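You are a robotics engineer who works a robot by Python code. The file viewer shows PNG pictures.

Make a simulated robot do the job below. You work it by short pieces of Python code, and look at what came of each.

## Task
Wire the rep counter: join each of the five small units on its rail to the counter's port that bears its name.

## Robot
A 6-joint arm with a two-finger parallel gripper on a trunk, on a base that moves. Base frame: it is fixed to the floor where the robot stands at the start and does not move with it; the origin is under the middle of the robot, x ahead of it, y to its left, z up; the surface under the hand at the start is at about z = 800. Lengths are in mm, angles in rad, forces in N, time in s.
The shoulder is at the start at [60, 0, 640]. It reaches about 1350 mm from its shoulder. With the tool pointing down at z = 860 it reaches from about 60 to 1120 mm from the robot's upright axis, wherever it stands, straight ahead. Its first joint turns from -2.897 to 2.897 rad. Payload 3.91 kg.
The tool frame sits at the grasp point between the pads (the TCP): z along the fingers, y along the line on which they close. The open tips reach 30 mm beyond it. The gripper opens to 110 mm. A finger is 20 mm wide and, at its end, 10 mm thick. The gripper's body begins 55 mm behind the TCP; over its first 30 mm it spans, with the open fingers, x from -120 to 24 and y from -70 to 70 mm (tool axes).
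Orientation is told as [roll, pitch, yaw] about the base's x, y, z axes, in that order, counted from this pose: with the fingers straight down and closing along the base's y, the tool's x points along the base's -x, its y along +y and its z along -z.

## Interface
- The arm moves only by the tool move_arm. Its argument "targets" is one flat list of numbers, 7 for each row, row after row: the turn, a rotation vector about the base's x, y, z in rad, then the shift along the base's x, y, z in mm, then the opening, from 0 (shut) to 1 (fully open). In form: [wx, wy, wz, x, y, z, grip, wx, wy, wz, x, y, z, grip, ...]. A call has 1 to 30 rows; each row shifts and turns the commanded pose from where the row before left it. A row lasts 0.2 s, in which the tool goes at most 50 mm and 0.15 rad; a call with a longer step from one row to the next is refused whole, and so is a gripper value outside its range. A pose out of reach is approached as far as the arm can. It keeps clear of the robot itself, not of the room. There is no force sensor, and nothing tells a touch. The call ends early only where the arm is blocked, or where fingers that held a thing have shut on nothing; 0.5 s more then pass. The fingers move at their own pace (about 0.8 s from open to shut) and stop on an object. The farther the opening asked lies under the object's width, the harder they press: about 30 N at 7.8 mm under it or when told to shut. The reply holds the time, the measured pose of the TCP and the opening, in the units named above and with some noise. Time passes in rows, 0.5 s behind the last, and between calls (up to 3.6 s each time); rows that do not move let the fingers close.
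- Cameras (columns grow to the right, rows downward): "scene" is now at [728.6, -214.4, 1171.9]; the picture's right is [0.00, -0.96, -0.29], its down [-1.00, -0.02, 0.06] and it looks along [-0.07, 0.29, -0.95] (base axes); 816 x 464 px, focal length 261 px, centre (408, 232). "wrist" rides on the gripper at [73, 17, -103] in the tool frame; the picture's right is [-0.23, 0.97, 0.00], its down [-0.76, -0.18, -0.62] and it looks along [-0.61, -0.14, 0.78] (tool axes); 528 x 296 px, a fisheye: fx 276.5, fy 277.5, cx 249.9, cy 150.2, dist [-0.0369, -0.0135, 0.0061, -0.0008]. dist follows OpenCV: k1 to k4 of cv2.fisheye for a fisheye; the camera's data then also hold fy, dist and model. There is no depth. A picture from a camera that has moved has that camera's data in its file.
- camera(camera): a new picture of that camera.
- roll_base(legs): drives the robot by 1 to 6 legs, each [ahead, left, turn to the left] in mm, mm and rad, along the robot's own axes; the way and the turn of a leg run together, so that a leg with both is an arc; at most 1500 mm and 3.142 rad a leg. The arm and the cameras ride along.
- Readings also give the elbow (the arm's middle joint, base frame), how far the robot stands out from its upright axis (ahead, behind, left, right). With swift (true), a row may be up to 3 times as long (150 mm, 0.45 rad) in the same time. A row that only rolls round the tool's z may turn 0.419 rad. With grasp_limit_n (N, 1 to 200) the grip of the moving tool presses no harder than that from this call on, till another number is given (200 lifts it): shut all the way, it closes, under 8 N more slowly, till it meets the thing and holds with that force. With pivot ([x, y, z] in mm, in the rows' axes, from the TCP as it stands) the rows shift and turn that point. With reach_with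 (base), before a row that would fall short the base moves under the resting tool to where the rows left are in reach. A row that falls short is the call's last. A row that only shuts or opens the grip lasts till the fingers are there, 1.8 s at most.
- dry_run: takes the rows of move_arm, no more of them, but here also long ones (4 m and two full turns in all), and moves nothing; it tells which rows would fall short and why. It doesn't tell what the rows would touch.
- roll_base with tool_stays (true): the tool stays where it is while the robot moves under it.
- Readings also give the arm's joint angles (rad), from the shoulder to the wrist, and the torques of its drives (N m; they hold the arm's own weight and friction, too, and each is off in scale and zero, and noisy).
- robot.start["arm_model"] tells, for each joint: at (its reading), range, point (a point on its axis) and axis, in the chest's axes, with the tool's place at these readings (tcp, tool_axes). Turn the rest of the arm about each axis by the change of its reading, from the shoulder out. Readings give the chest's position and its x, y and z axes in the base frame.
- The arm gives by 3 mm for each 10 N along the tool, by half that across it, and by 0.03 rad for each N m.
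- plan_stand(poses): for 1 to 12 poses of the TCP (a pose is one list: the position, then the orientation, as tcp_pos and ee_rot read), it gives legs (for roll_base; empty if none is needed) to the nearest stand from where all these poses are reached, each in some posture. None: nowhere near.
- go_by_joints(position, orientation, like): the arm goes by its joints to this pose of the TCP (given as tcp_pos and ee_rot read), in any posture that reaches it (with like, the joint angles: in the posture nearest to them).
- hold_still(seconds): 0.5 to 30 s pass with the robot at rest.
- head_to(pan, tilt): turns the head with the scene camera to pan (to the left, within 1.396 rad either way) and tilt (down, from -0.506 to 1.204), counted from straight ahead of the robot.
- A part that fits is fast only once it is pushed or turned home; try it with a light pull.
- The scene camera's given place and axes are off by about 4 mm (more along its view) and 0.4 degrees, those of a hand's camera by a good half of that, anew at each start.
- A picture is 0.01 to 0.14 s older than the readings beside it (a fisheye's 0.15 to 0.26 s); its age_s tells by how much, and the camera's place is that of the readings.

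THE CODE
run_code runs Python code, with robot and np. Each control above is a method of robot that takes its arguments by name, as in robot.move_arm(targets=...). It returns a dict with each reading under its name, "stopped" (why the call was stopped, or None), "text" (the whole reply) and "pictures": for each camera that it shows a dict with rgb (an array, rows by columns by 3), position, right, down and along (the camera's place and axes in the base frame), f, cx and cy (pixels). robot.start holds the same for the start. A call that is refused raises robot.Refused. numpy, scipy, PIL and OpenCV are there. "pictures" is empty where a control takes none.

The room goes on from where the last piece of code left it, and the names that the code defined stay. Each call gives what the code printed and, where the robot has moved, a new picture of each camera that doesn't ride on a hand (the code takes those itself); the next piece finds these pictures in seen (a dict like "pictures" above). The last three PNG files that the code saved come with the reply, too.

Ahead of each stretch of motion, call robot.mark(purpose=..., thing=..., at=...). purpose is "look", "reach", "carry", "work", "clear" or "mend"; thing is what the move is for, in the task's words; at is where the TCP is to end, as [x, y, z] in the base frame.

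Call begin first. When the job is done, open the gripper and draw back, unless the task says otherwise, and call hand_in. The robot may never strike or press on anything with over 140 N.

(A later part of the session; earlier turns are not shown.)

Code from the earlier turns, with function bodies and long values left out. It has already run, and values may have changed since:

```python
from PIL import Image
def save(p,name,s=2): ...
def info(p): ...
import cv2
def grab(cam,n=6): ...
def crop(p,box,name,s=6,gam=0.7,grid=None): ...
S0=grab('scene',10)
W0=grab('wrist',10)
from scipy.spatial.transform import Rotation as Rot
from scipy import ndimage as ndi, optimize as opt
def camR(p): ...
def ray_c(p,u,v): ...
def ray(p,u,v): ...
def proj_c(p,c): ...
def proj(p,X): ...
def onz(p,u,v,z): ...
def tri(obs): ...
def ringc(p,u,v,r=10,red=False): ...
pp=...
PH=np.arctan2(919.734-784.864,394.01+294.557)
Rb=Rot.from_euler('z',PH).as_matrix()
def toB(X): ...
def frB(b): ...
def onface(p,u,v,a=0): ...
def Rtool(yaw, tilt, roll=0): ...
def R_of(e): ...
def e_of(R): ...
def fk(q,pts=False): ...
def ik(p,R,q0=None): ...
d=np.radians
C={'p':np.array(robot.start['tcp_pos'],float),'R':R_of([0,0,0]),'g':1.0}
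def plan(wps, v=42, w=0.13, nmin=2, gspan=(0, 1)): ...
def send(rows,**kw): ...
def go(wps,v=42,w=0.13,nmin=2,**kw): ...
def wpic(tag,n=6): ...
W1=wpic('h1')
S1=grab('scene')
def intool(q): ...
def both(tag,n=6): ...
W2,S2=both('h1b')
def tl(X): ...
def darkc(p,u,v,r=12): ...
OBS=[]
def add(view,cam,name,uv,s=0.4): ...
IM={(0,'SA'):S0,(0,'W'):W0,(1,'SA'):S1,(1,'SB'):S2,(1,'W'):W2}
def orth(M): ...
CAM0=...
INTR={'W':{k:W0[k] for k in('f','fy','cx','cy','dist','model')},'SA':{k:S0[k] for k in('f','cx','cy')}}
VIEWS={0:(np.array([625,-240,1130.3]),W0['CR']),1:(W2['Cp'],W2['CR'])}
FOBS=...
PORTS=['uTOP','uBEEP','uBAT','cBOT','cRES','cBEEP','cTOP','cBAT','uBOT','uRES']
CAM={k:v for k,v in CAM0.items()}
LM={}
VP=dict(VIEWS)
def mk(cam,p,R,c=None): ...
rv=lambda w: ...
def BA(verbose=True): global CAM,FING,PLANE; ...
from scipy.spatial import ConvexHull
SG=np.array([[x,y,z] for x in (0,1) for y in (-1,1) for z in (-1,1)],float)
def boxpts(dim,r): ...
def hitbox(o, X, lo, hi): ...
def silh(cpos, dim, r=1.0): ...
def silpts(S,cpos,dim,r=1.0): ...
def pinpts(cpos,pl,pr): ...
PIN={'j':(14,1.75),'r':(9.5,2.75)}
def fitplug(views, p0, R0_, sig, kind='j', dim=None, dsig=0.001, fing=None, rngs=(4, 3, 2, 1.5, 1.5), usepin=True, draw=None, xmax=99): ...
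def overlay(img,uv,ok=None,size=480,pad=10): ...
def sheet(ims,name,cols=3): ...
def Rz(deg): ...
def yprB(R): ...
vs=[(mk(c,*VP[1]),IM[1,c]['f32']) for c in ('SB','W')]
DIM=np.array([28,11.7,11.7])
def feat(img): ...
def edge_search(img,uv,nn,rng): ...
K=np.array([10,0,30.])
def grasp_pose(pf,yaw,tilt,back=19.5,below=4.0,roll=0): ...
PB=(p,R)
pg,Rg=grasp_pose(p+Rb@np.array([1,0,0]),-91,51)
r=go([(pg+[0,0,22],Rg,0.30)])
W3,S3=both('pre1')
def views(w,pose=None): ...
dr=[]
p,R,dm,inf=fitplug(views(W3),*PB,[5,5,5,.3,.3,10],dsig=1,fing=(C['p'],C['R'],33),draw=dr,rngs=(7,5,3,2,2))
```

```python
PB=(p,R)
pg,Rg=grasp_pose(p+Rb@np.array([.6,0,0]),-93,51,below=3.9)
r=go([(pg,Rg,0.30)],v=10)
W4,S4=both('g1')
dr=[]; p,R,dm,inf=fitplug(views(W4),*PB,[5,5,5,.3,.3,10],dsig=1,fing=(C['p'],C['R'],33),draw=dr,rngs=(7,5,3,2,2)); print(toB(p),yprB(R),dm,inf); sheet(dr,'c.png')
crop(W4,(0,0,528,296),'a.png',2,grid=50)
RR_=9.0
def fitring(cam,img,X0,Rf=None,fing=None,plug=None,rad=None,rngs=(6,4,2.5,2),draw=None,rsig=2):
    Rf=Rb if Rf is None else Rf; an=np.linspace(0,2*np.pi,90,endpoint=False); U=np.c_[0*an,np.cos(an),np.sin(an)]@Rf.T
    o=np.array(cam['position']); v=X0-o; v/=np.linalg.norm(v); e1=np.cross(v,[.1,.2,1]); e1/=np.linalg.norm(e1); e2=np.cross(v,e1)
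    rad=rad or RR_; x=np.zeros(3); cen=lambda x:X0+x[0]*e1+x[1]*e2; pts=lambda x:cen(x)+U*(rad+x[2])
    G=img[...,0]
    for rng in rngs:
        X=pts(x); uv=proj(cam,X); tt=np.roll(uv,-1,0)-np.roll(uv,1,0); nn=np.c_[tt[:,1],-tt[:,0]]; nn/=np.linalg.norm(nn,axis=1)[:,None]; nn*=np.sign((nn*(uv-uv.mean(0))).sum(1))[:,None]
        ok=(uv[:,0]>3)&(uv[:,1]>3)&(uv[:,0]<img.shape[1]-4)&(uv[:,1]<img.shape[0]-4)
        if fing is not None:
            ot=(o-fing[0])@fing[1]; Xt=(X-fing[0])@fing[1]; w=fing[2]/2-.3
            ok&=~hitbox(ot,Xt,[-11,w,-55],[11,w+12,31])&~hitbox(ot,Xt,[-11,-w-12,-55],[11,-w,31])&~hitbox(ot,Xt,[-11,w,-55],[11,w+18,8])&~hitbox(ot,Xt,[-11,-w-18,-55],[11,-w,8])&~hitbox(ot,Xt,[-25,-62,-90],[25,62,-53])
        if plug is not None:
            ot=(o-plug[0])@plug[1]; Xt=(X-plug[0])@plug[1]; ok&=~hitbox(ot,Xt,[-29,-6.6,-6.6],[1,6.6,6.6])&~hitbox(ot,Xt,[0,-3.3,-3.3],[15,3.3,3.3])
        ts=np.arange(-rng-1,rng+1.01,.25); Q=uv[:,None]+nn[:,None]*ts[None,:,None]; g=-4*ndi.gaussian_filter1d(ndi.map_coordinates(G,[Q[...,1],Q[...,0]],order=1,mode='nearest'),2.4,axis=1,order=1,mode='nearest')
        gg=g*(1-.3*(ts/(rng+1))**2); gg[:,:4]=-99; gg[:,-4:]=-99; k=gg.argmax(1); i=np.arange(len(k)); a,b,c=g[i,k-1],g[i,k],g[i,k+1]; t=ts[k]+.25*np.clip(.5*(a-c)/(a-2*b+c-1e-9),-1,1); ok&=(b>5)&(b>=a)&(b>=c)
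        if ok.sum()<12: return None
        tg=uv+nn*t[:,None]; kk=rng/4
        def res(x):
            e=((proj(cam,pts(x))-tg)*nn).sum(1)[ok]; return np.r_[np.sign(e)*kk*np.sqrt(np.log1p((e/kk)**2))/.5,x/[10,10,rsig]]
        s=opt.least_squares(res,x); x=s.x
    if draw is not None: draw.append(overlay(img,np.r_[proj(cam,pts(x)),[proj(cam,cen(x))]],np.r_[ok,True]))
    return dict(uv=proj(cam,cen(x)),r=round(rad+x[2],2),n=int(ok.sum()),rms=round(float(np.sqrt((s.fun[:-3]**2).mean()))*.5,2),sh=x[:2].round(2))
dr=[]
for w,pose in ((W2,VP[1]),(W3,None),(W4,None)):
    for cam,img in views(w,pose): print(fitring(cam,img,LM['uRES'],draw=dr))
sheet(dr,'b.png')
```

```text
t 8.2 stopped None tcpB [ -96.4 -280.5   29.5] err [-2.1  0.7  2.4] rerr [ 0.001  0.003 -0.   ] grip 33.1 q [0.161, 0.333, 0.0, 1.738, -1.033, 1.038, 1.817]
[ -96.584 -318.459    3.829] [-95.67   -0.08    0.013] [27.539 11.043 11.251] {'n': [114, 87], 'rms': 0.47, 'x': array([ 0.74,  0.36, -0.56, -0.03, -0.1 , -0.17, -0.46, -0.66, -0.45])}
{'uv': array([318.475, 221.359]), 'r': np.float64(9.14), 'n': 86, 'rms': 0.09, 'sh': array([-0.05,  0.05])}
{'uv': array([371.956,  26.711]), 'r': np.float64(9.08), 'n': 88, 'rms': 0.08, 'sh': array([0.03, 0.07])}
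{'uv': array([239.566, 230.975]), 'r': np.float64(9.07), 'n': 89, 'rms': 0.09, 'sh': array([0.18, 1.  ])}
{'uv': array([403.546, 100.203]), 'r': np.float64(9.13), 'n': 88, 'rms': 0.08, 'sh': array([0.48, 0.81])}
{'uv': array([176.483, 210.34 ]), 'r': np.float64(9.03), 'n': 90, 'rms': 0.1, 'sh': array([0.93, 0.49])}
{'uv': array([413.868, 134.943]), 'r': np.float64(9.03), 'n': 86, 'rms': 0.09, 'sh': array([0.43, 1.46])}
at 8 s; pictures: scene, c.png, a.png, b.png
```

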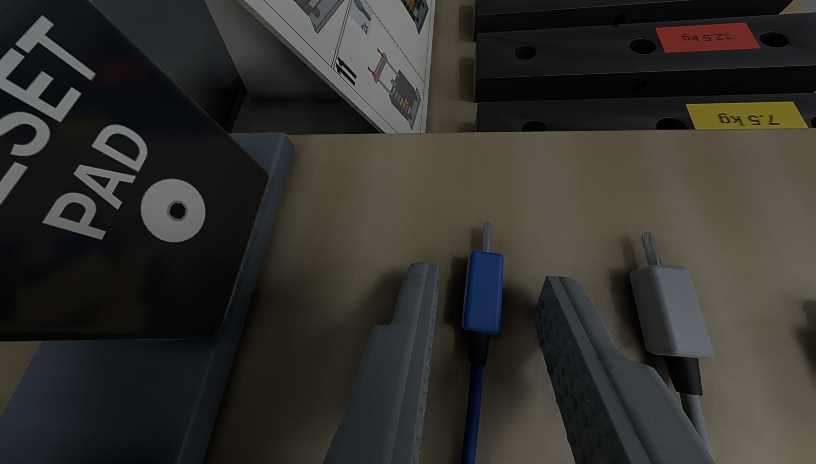

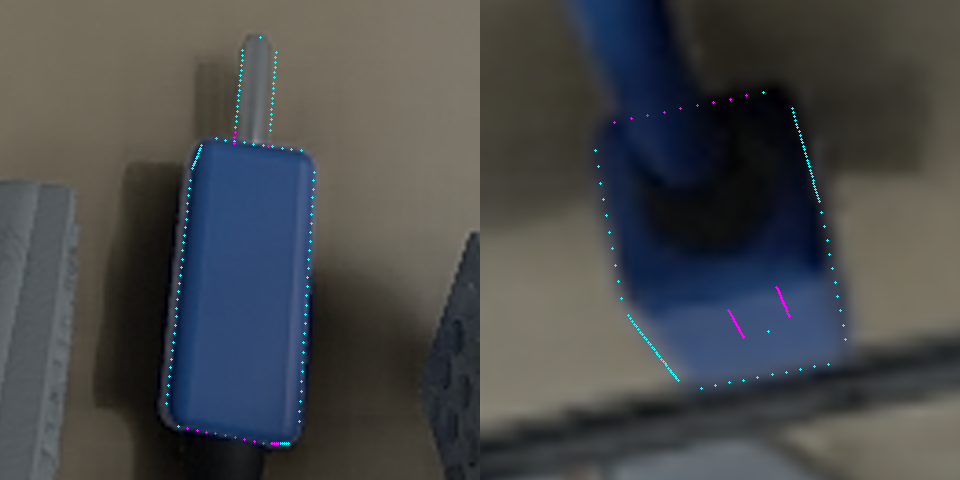

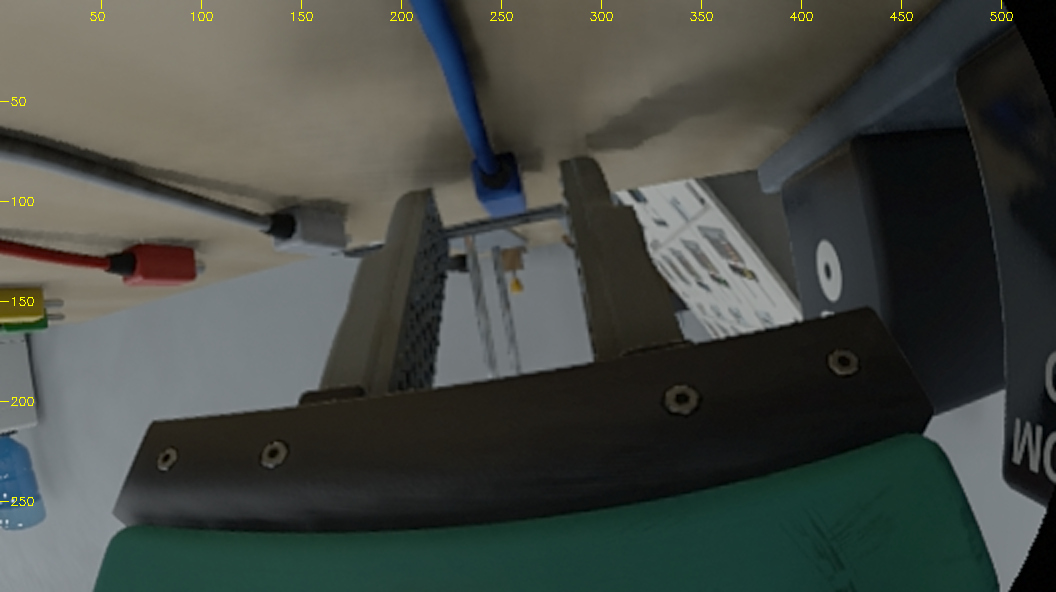

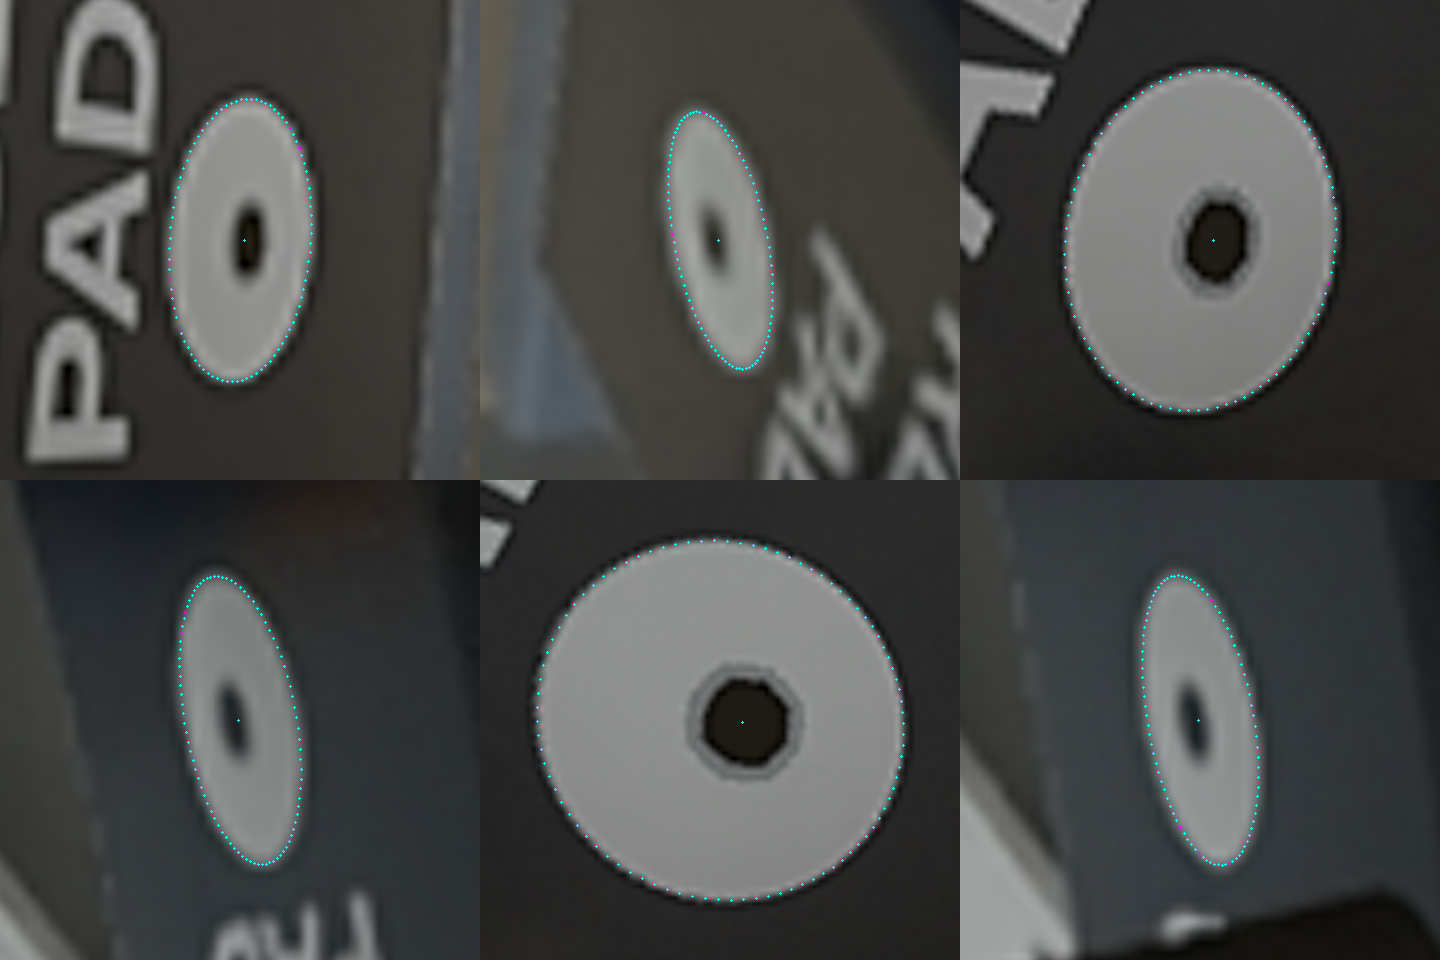

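```python
r=send([[0,0,0,0,0,0,0.0]])
W5,S5=both('g1c')
PB=(p,R)
dr=[]; p,R,dm,inf=fitplug(views(W5),p,Rz(-93),[3,3,3,1,3,1],dim=[27.8,11.2,11.2],dsig=.5,fing=(C['p'],C['R'],11),draw=dr,rngs=(5,3,2,2)); print(toB(p),yprB(R),dm,inf); sheet(dr,'c.png')
print('in tool',tl(p))
crop(W5,(130,0,400,200),'a.png',4,grid=20)
```

```text
t 8.9 stopped None tcpB [ -96.2 -280.9   29.8] err [-1.8  0.3  2.7] rerr [ 0.001  0.003 -0.001] grip 10.8 q [0.162, 0.335, 0.0, 1.737, -1.033, 1.038, 1.813]
[ -95.987 -317.416    5.583] [-92.769  -0.116  -0.295] [27.074 11.102 11.434] {'n': [66, 40], 'rms': 0.43, 'x': array([-1.07,  0.54,  1.75, -0.29, -0.12,  0.23, -0.73, -0.1 ,  0.23])}
in tool [-6.049  0.27  41.722]
at 9 s; pictures: scene, c.png, a.png
```

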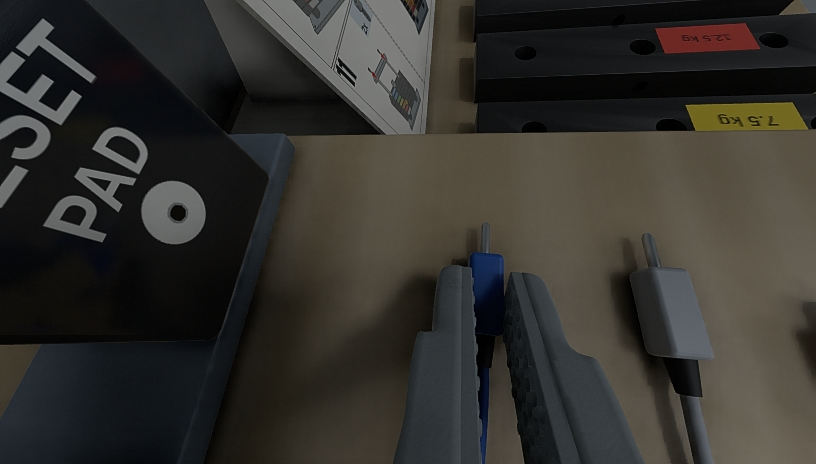

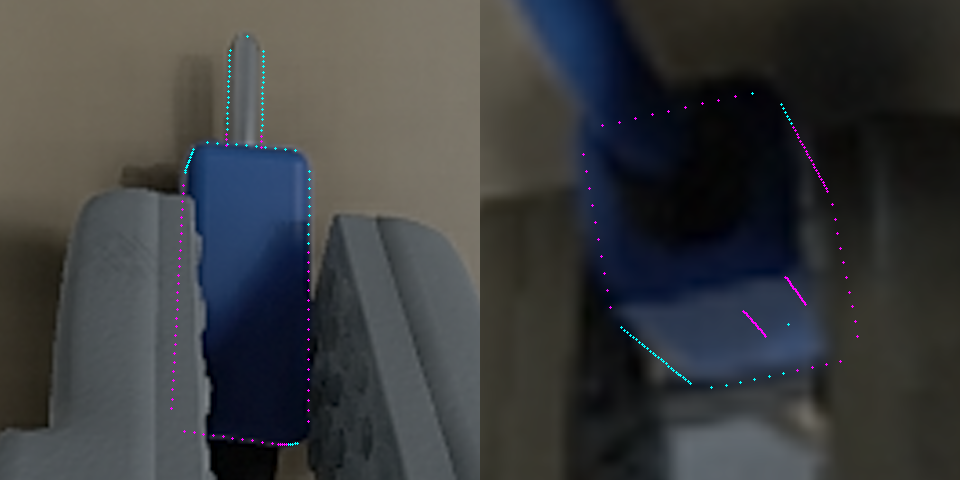

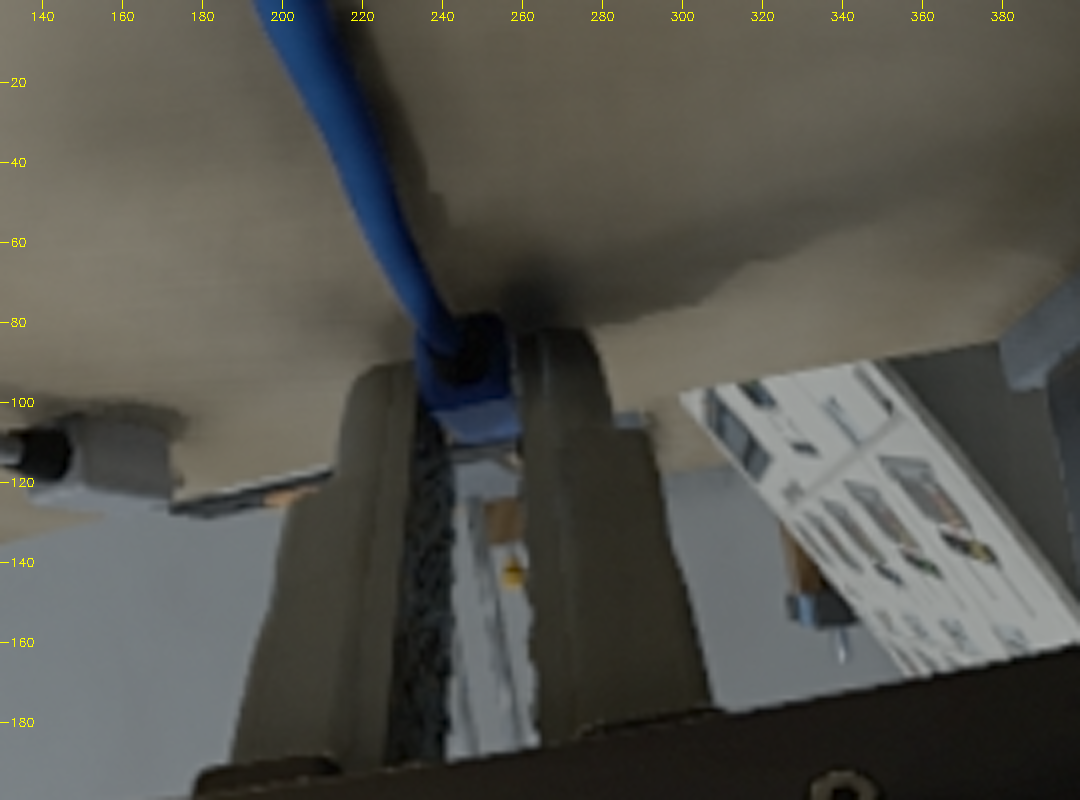

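```python
DIM=np.array([27.7,11.1,11.1])
H={'p':tl(p),'R':C['R'].T@Rz(-93),'kind':'j'}   # plug in the tool frame
def tool_for(pf,Rp): R=Rp@H['R'].T; return pf-R@H['p'],R
def plug_now(): return C['p']+C['R']@H['p'],C['R']@H['R']
port='cTOP'; pb=toB(LM[port])
end=tool_for(frB(pb+[-48,0,0]),Rz(0))
robot.mark(purpose='carry',thing='blue plug to the counter port TOP',at=[float(x) for x in tool_for(LM[port],Rz(0))[0]])
w1=tool_for(frB((-98,-305,35)),Rz(-86)); w2=tool_for(frB((-95,-190,60)),Rz(-42)); w3=tool_for(frB((-72,pb[1]-20,48)),Rz(-6))
r=go([(*w1,0),(*w2,0),(*w3,0),(*end,0)])
W6,S6=both('pi1')
crop(W6,(0,0,528,296),'a.png',3,grid=50); crop(S6,(0,0,816,464),'b.png',2,grid=50)
print(r['stands out'])
```

```text
t 12.9 stopped None tcpB [-88.1 -54.7  65.6] err [-0.2 -0.8  1.2] rerr [-0.002 -0.002  0.002] grip 10.8 q [0.148, 0.04, 0.0, 2.054, 0.981, 0.318, -1.18]
[812.0, 305.0, 305.0, 305.0]
at 13 s; pictures: scene, a.png, b.png
```

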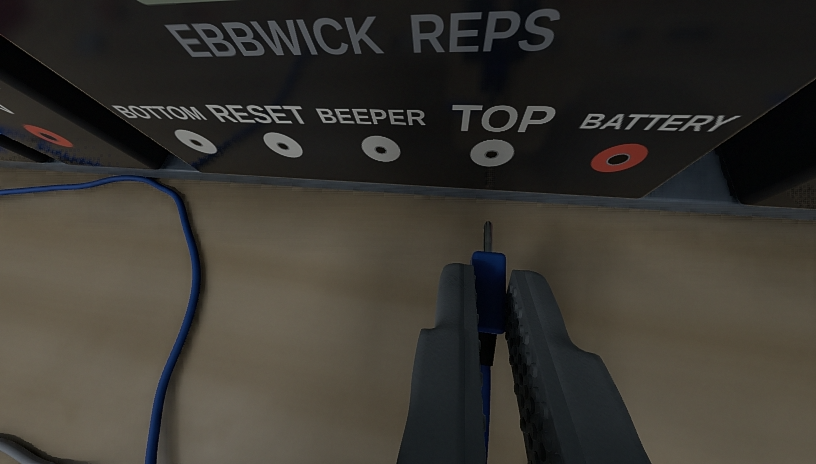

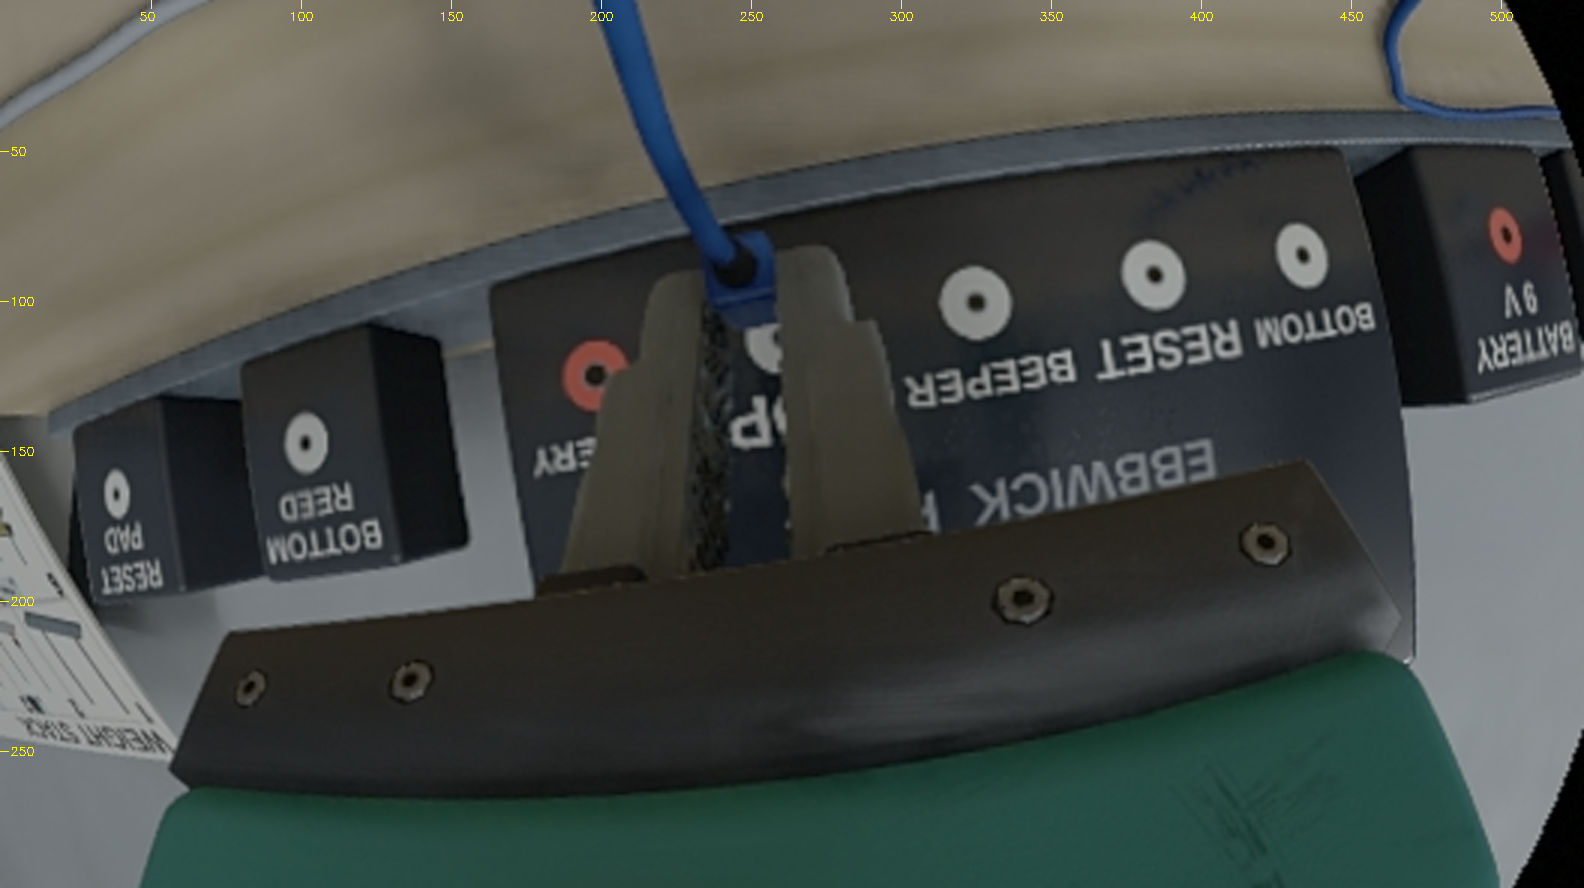

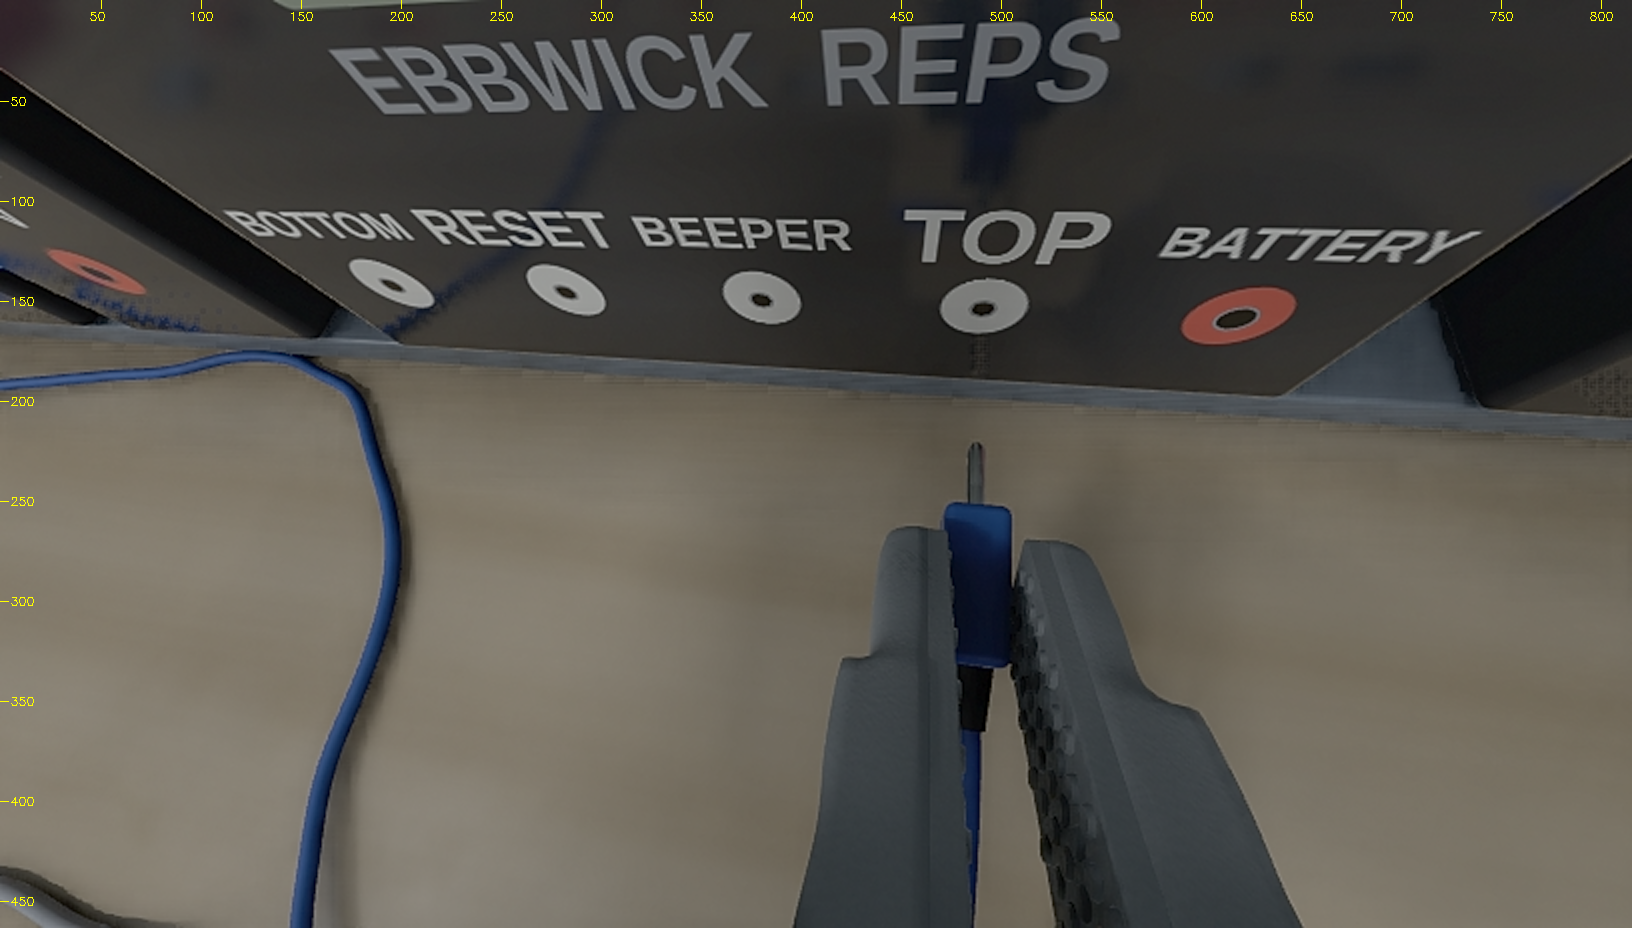

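```python
for w in (W2,W3,W4,W5,W6):
    s=w['S']; M=camR(w).T@camR(s); M0=camR(W2).T@camR(S2)
    print(w['tag'],w['read']['head pan, tilt'],Rot.from_matrix(M0.T@M).as_rotvec()*1000,(np.array(s['position'])-w['position'])@camR(w))
print(robot.hold_still.__doc__)
a=[crop(w['S'],(425,205,565,365),None,6,grid=10) for w in (W5,W6)]; Image.fromarray(np.hstack(a)).save('a.png')
a=[crop(w,(205,60,305,150),None,8,grid=10) for w in (W5,W6)]; Image.fromarray(np.hstack(a)).save('b.png')
```

```text
h1b [0.178, 0.515] [0. 0. 0.] [ 30.213  64.507 132.627]
pre1 [0.178, 0.515] [-0.785  2.308 -2.207] [ 29.403  63.85  132.18 ]
g1 [0.178, 0.515] [-0.561  0.73  -2.115] [ 29.778  64.092 131.272]
g1c [0.178, 0.515] [-0.596  0.73  -2.095] [ 29.79   64.135 131.251]
pi1 [0.178, 0.515] [ 0.343  1.645 -0.823] [ 30.359  63.419 132.136]
None
at 13 s; pictures: a.png, b.png
```

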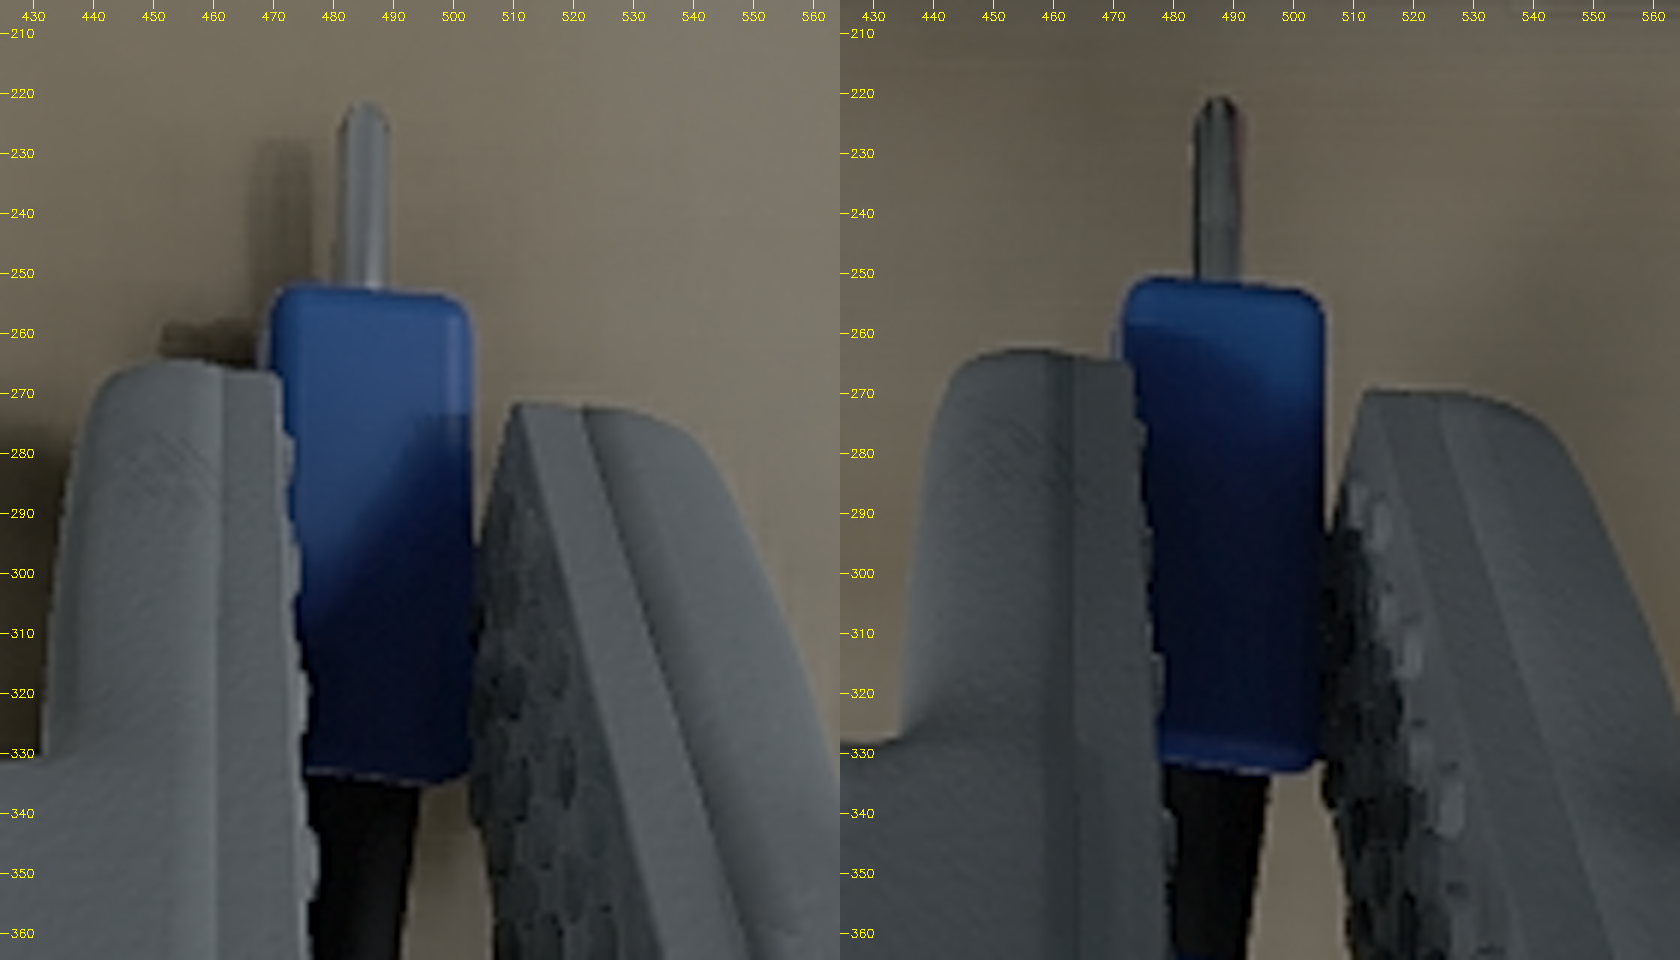

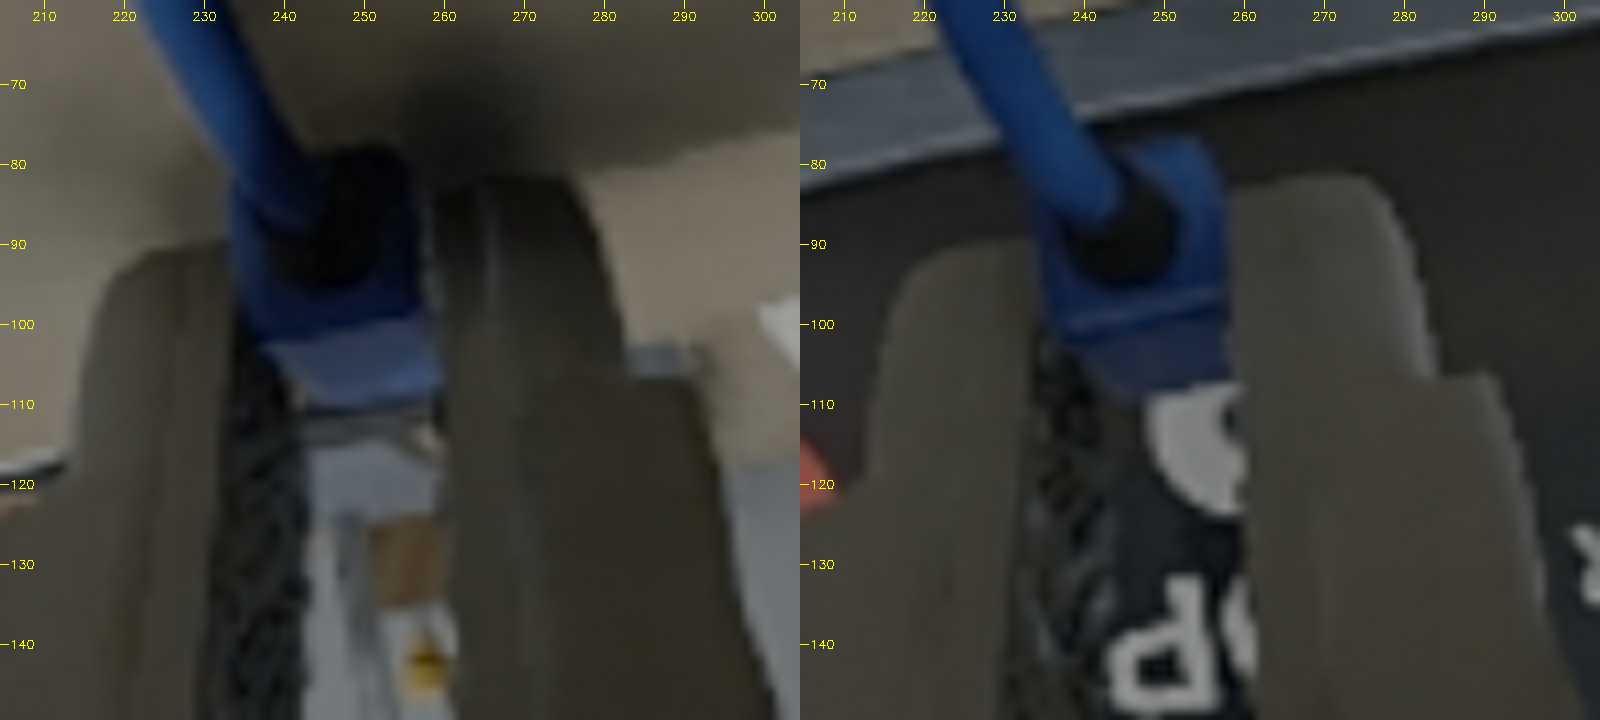

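```python
PIV=np.array([-84,-2,-134.]); HD={}
def headdev(c,h):
    t,Rc=c['SB']; D=rv(Rc[:,0]*h[0]/100+np.array([1.,0,0])*h[1]/100); return dict(c,SB=(PIV+D@(t-PIV),D@Rc))
def BA(verbose=True):
    global CAM,FING,PLANE
    names=sorted({o[2] for o in OBS}); vs=sorted({o[0] for o in OBS})
    grp={}
    for o in OBS: grp.setdefault((o[0],o[1]),[]).append(o)
    grp={k:(np.array([names.index(o[2]) for o in v]),np.array([o[3:5] for o in v]),np.array([o[5] for o in v])) for k,v in grp.items()}
    nv=len(vs); N0=26
    def unpack(x):
        c={}
        for k,e in (('W',x[0:6]),('SA',x[6:12]),('SB',x[6:12]+x[12:18])):
            t,Rc=CAM0[k]; c[k]=(t+Rc@e[:3],Rc@rv(e[3:]/100))
        Y=x[N0:N0+8*nv].reshape(-1,8); V={};Cs={}
        for y,v in zip(Y,vs):
            V[v]=(VIEWS[v][0]+y[:3],rv(y[3:6]/100)@VIEWS[v][1]); Cs[v]=headdev(c,y[6:]) if v else dict(c,SA=headdev(dict(SB=c['SA']),y[6:])['SB'])
        return c,V,x[N0+8*nv:].reshape(-1,3),Cs,Y
    sig=np.r_[[2.5,2.5,3.5],[.5]*3,[4,4,6],[.8]*3,[.6]*3,[.4]*3,[.7,.4,.5],[20,20,20,.15,1],np.tile([.6,.6,.6,.25,.25,.25,.35,.35],nv)]
    pi=[names.index(n) for n in PORTS]
    def res(x,det=False):
        c,V,L,Cs,Y=unpack(x); out=[];D={}
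        for (v,cm),(ii,uv,s) in grp.items():
            e=proj(mk(cm,*V[v],Cs[v]),L[ii])-uv; out.append((e/s[:,None]).ravel())
            if det: D[v,cm]=[(names[i],ee.round(1).tolist()) for i,ee in zip(ii,e) if np.abs(ee).max()>0.6],float(np.sqrt((e**2).mean()).round(2))
        fe=[]
        for cm,(sx,sy,w),uv,s in FOBS:
            e=proj(mk(cm,np.zeros(3),np.eye(3),Cs[1]),[sx*(9.7+x[18]),sy*(w/2+x[20]),30+x[19]])-uv; out.append(e/s); fe.append(e)
        B=toB(L[pi]); out.append((B[:,0]-x[21]-x[22]*B[:,1]/100)/0.2); out.append((B[:,2]-35-x[23]-x[24]*B[:,1]/100)/np.array([1.0 if n[0]=='u' else .1 for n in PORTS]))
        out.append(x[:N0+8*nv]/sig)
        if det: return D,np.array(fe)
        return np.concatenate(out)
    x0=np.r_[np.zeros(N0+8*nv),np.concatenate([LM[n] for n in names])]; x0[21:25]=PLANE
    s=opt.least_squares(res,x0,max_nfev=8); s=opt.least_squares(res,s.x,loss='soft_l1',f_scale=2.5,max_nfev=15); c,V,L,Cs,Y=unpack(s.x); CAM=c; VP.update(V); FING=s.x[18:21]; PLANE=s.x[21:25]
    for n,l in zip(names,L): LM[n]=l
    for y,v in zip(Y,vs): HD[v]=y[6:]
    if verbose:
        print('cost',s.cost,len(s.fun)-len(s.x)); print('W',s.x[:6]); print('S',s.x[6:12],s.x[12:18]); print('fing',FING,'plane',PLANE)
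        for y,v in zip(Y,vs): print('view',v,y[:3]@Rb,y[3:6]@Rb,y[6:])
        D,fe=res(s.x,True); print(D)
        for n in PORTS: print(n,toB(LM[n]))
RAD={n:9.06 for n in PORTS}; RAD['uBAT']=RAD['cBAT']=10.
def views(w,pose=None,h=(0,0)):
    pose=pose or (w['Cp'],w['CR']); c=headdev(CAM,h); return [(mk('SB',*pose,c),w['S']['f32']),(mk('W',*pose,c),w['f32'])]
USED=set()
def ringobs(w,held=True,pose=None,h=(0,0),draw=None,rngs=(6,4,2.5,2),show=False):
    pose=pose or (w['Cp'],w['CR']); out=[]; gw=w['read']['grip_width']
    for cm,(cam,img) in zip(('SB','W'),views(w,pose,h)):
        for n in PORTS:
            if n in USED: continue
            uv=proj(cam,LM[n]); v=LM[n]-cam['position']
            if v@cam['along']<20 or not(8<uv[0]<img.shape[1]-8 and 6<uv[1]<img.shape[0]-6) or abs(v@Rb[:,0])/np.linalg.norm(v)<0.2: continue
            if cm=='W' and uv[1]>205-(uv[0]-75)*0.155 and 55<uv[0]<470: continue
            f=fitring(cam,img,LM[n],fing=(*pose,gw),plug=(pose[0]+pose[1]@H['p'],pose[1]@H['R']) if held else None,rad=RAD[n],rsig=.3,draw=draw,rngs=rngs)
            if f is None: continue
            good=f['n']>=40 and f['rms']<0.22 and abs(f['r']-RAD[n])<0.7
            if show: print(cm,n,f,good)
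            if good: out.append((cm,n,f['uv'],0.15 if f['n']>70 else 0.3))
    return out
def addview(w,held=True,**kw):
    v=max(VIEWS)+1; VIEWS[v]=(w['Cp'],w['CR']); w['v']=v
    for cm,n,uv,s in ringobs(w,held,**kw): add(v,cm,n,uv,s)
    return v
OBS[:]=[o for o in OBS if not(o[0]==1 and o[1]!='SA' and o[2] in PORTS)]
for cm,n,uv,s in ringobs(W2,False): add(1,cm,n,uv,s)
for w in (W3,W4):
    v=addview(w,False); cam=mk('SB',w['Cp'],w['CR'])
    for n in ('h4','h5','h6','h7')+(('h1',) if w is W3 else ()):
        uv=proj(cam,LM[n])
        if 10<uv[1]<450 and uv[0]<795: add(v,'SB',n,darkc(w['S'],*uv,r=19),0.5)
add(W3['v'],'SB','T2',(118,79),1)
dr=[]; addview(W6,True,show=True,draw=dr); sheet([cv2.resize(x,(300,300),interpolation=cv2.INTER_AREA) for x in dr],'a.png',5)
BA()
```

```text
dark far 523.5111101661389 18.480879418210435 (np.float64(525.0900812821103), np.float64(19.739264626945786))
SB uBAT {'uv': array([ 48.99 , 136.096]), 'r': np.float64(9.24), 'n': 87, 'rms': 0.15, 'sh': array([ 0.22, -0.43])} False
SB cBOT {'uv': array([196.122, 141.882]), 'r': np.float64(9.24), 'n': 85, 'rms': 0.12, 'sh': array([0.31, 0.22])} True
SB cRES {'uv': array([283.025, 145.278]), 'r': np.float64(9.25), 'n': 87, 'rms': 0.11, 'sh': array([0.57, 0.5 ])} True
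SB cBEEP {'uv': array([380.571, 149.147]), 'r': np.float64(9.21), 'n': 90, 'rms': 0.11, 'sh': array([0.72, 0.61])} True
SB cTOP {'uv': array([491.109, 153.51 ]), 'r': np.float64(9.17), 'n': 89, 'rms': 0.11, 'sh': array([1.09, 0.52])} True
SB cBAT {'uv': array([617.442, 158.532]), 'r': np.float64(9.15), 'n': 88, 'rms': 0.09, 'sh': array([1.28, 0.29])} False
W uBAT {'uv': array([501.464,  77.848]), 'r': np.float64(9.26), 'n': 86, 'rms': 0.1, 'sh': array([ 0.64, -1.59])} False
W cBOT {'uv': array([433.687,  84.656]), 'r': np.float64(9.19), 'n': 89, 'rms': 0.07, 'sh': array([ 0.68, -0.87])} True
W cRES {'uv': array([384.234,  91.208]), 'r': np.float64(9.18), 'n': 88, 'rms': 0.08, 'sh': array([ 0.92, -0.68])} True
W cBEEP {'uv': array([324.821, 100.447]), 'r': np.float64(9.18), 'n': 88, 'rms': 0.14, 'sh': array([ 0.86, -0.49])} True
W cTOP {'uv': array([260.252, 112.212]), 'r': np.float64(9.07), 'n': 17, 'rms': 0.09, 'sh': array([ 1.01, -0.41])} False
W cBAT {'uv': array([198.499, 124.799]), 'r': np.float64(9.4), 'n': 38, 'rms': 0.15, 'sh': array([ 0.8 , -0.32])} False
W uBOT {'uv': array([101.545, 147.169]), 'r': np.float64(9.11), 'n': 89, 'rms': 0.06, 'sh': array([0.91, 0.41])} True
W uRES {'uv': array([ 38.413, 164.269]), 'r': np.float64(9.13), 'n': 88, 'rms': 0.08, 'sh': array([0.67, 1.17])} True
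cost 19.099432254738723 165
W [-0.399  1.654  1.895 -0.394  0.358 -0.129]
S [ 0.078  0.96  -2.622 -0.072 -0.266 -0.263] [-0.114  0.107 -0.204 -0.039  0.066  0.073]
fing [-0.155  0.035  0.907] plane [-4.356 -0.248  8.066  0.001]
view 0 [-0.039 -0.302  0.044] [ 0.049 -0.095 -0.13 ] [-0.298 -0.001]
view 1 [-0.19   0.022 -0.312] [ 0.027  0.108 -0.279] [0.053 0.011]
view 2 [ 0.29  -0.023  0.159] [ 0.12   0.053 -0.098] [ 0.073 -0.05 ]
view 3 [-0.15   0.156  0.286] [-0.143 -0.063  0.381] [-0.222  0.25 ]
view 4 [ 0.094  0.142 -0.187] [-0.14   0.024  0.089] [ 0.044 -0.167]
{(0, 'SA'): ([], 0.1), (0, 'W'): ([], 0.14), (1, 'SA'): ([], 0.11), (1, 'SB'): ([], 0.13), (1, 'W'): ([('T1', [-0.6, -0.2]), ('h7', [0.7, 0.1])], 0.21), (2, 'SB'): ([], 0.17), (2, 'W'): ([], 0.02), (3, 'SB'): ([], 0.09), (3, 'W'): ([], 0.21), (4, 'SB'): ([], 0.01), (4, 'W'): ([], 0.02)}
uTOP [ -5.251 366.981  43.164]
uBEEP [ -5.069 287.374  42.991]
uBAT [ -4.846 196.987  42.921]
cBOT [-4.61  96.619 43.066]
cRES [-4.472 46.201 43.071]
cBEEP [-4.353 -4.029 43.066]
cTOP [ -4.227 -54.132  43.064]
cBAT [  -4.085 -104.338   43.068]
uBOT [  -3.869 -204.657   42.957]
uRES [  -3.553 -314.804   42.98 ]
at 13 s; pictures: a.png
```

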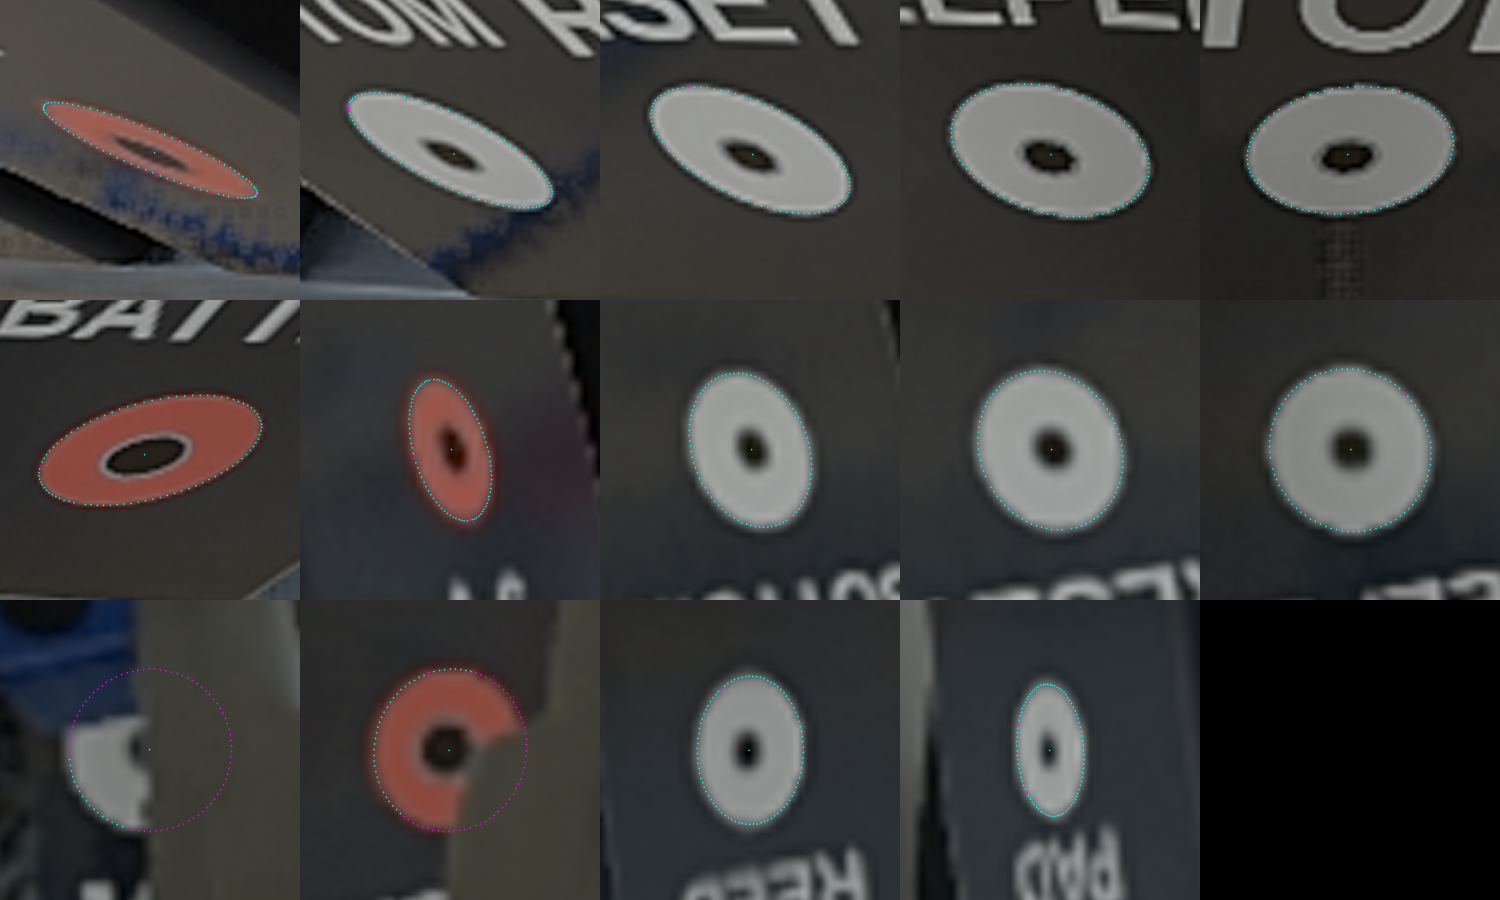

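```python
RAD={n:9.15 for n in PORTS}
OBS[:]=[o for o in OBS if o[0]!=4]
for cm,n,uv,s in ringobs(W6,True): add(4,cm,n,uv,s)
BA(False); print(PLANE,[toB(LM[n]).round(1).tolist() for n in PORTS])
def locate(w,held=True,show=False):
    x=np.zeros(8); sg=np.array([.8,.8,.8,.3,.3,.3,.35,.35]); P=lambda x:(w['Cp']+x[:3],rv(x[3:6]/100)@w['CR'])
    for it in range(2):
        ob=ringobs(w,held,P(x),x[6:],rngs=(7,4,2.5,2) if it==0 else (3,2,2),show=show and it==1)
        def res(x):
            c=headdev(CAM,x[6:]); return np.concatenate([(proj(mk(cm,*P(x),c),LM[n])-uv)/s for cm,n,uv,s in ob]+[x/sg])
        s=opt.least_squares(res,x,loss='soft_l1',f_scale=3); x=s.x
    w['pose']=P(x); w['h']=x[6:]
    print('locate: n',len(ob),'max',np.abs(s.fun[:-8]).max().round(1) if ob else None,'dp',(x[:3]@Rb).round(2),'dr',(x[3:6]@Rb).round(2),'h',x[6:].round(2))
    return w['pose'],w['h']
def inhand(w,draw=None,sig=(1,.5,1,.5,1.5,.7),upd=True):
    I=(np.zeros(3),np.eye(3))
    p,R,dm,inf=fitplug(views(w,I,w.get('h',(0,0))),H['p'],H['R'],list(sig),H['kind'],dsig=.25,fing=(*I,11),draw=draw,rngs=(4,3,2,2))
    print('inhand',p.round(2),dm.round(2),inf)
    if upd: H['p']=p;H['R']=R
    return p,R
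def RP(): return Rz(np.degrees(-PLANE[1]/100))
def rel(w,port,hp=None):
    P,R=w['pose']; hp=hp or (H['p'],H['R']); pf=P+R@hp[0]; Rp=R@hp[1]; tip=pf+Rp[:,0]*PIN[H['kind']][0]
    print('front-port',((pf-LM[port])@RP()).round(2),'tip-port',((tip-LM[port])@RP()).round(2),'ypr',Rot.from_matrix(RP().T@Rp).as_euler('ZYX',degrees=True).round(2))
    return (pf-LM[port])@RP()
dr=[]
locate(W4,False); p,R,dm,inf=fitplug(views(W4,W4['pose'],W4['h']),*PB,[5,5,5,.3,.3,10],dsig=.5,fing=(*W4['pose'],33),draw=dr,rngs=(5,3,2,2)); print(toB(p),dm,(p-W4['pose'][0])@W4['pose'][1])
locate(W5); inhand(W5,dr,upd=False)
locate(W6); hp=inhand(W6,dr,upd=False); rel(W6,'cTOP',hp); sheet(dr,'a.png',2)
```

```text
[-4.378 -0.254  8.003  0.007] [[-5.3, 367.1, 43.1], [-5.1, 287.4, 43.0], [-4.9, 197.1, 43.0], [-4.6, 96.6, 43.0], [-4.5, 46.2, 43.0], [-4.4, -4.0, 43.0], [-4.2, -54.1, 43.0], [-4.1, -104.2, 43.0], [-3.9, -204.6, 42.9], [-3.6, -314.8, 43.0]]
locate: n 2 max 0.4 dp [-0.03  0.53  0.45] dr [-0.03 -0.06  0.06] h [-0.23  0.31]
[ -96.935 -317.423    4.272] [27.591 11.329 11.353] [-5.035 -0.653 43.282]
locate: n 2 max 0.3 dp [-0.29 -0.12 -0.22] dr [ 0.01  0.02 -0.03] h [ 0.03 -0.28]
inhand [-6.22  0.77 41.51] [27.44 11.03 11.04] {'n': [85, 43], 'rms': 0.46, 'x': array([-0.06,  0.5 ,  0.27, -0.16,  0.92,  0.55, -0.26, -0.07, -0.06])}
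locate: n 12 max 0.3 dp [ 0.1   0.16 -0.22] dr [-0.16  0.02  0.07] h [ 0.04 -0.17]
inhand [-5.67 -0.34 43.49] [27.47 11.21 11.21] {'n': [68, 24], 'rms': 0.4, 'x': array([ 1.14, -0.61, -1.41,  0.09, -1.23, -0.12, -0.23,  0.11,  0.11])}
front-port [-46.12   0.14  -1.82] tip-port [-32.12   0.08  -1.52] ypr [-0.22 -1.22  0.  ]
at 13 s; pictures: a.png
```

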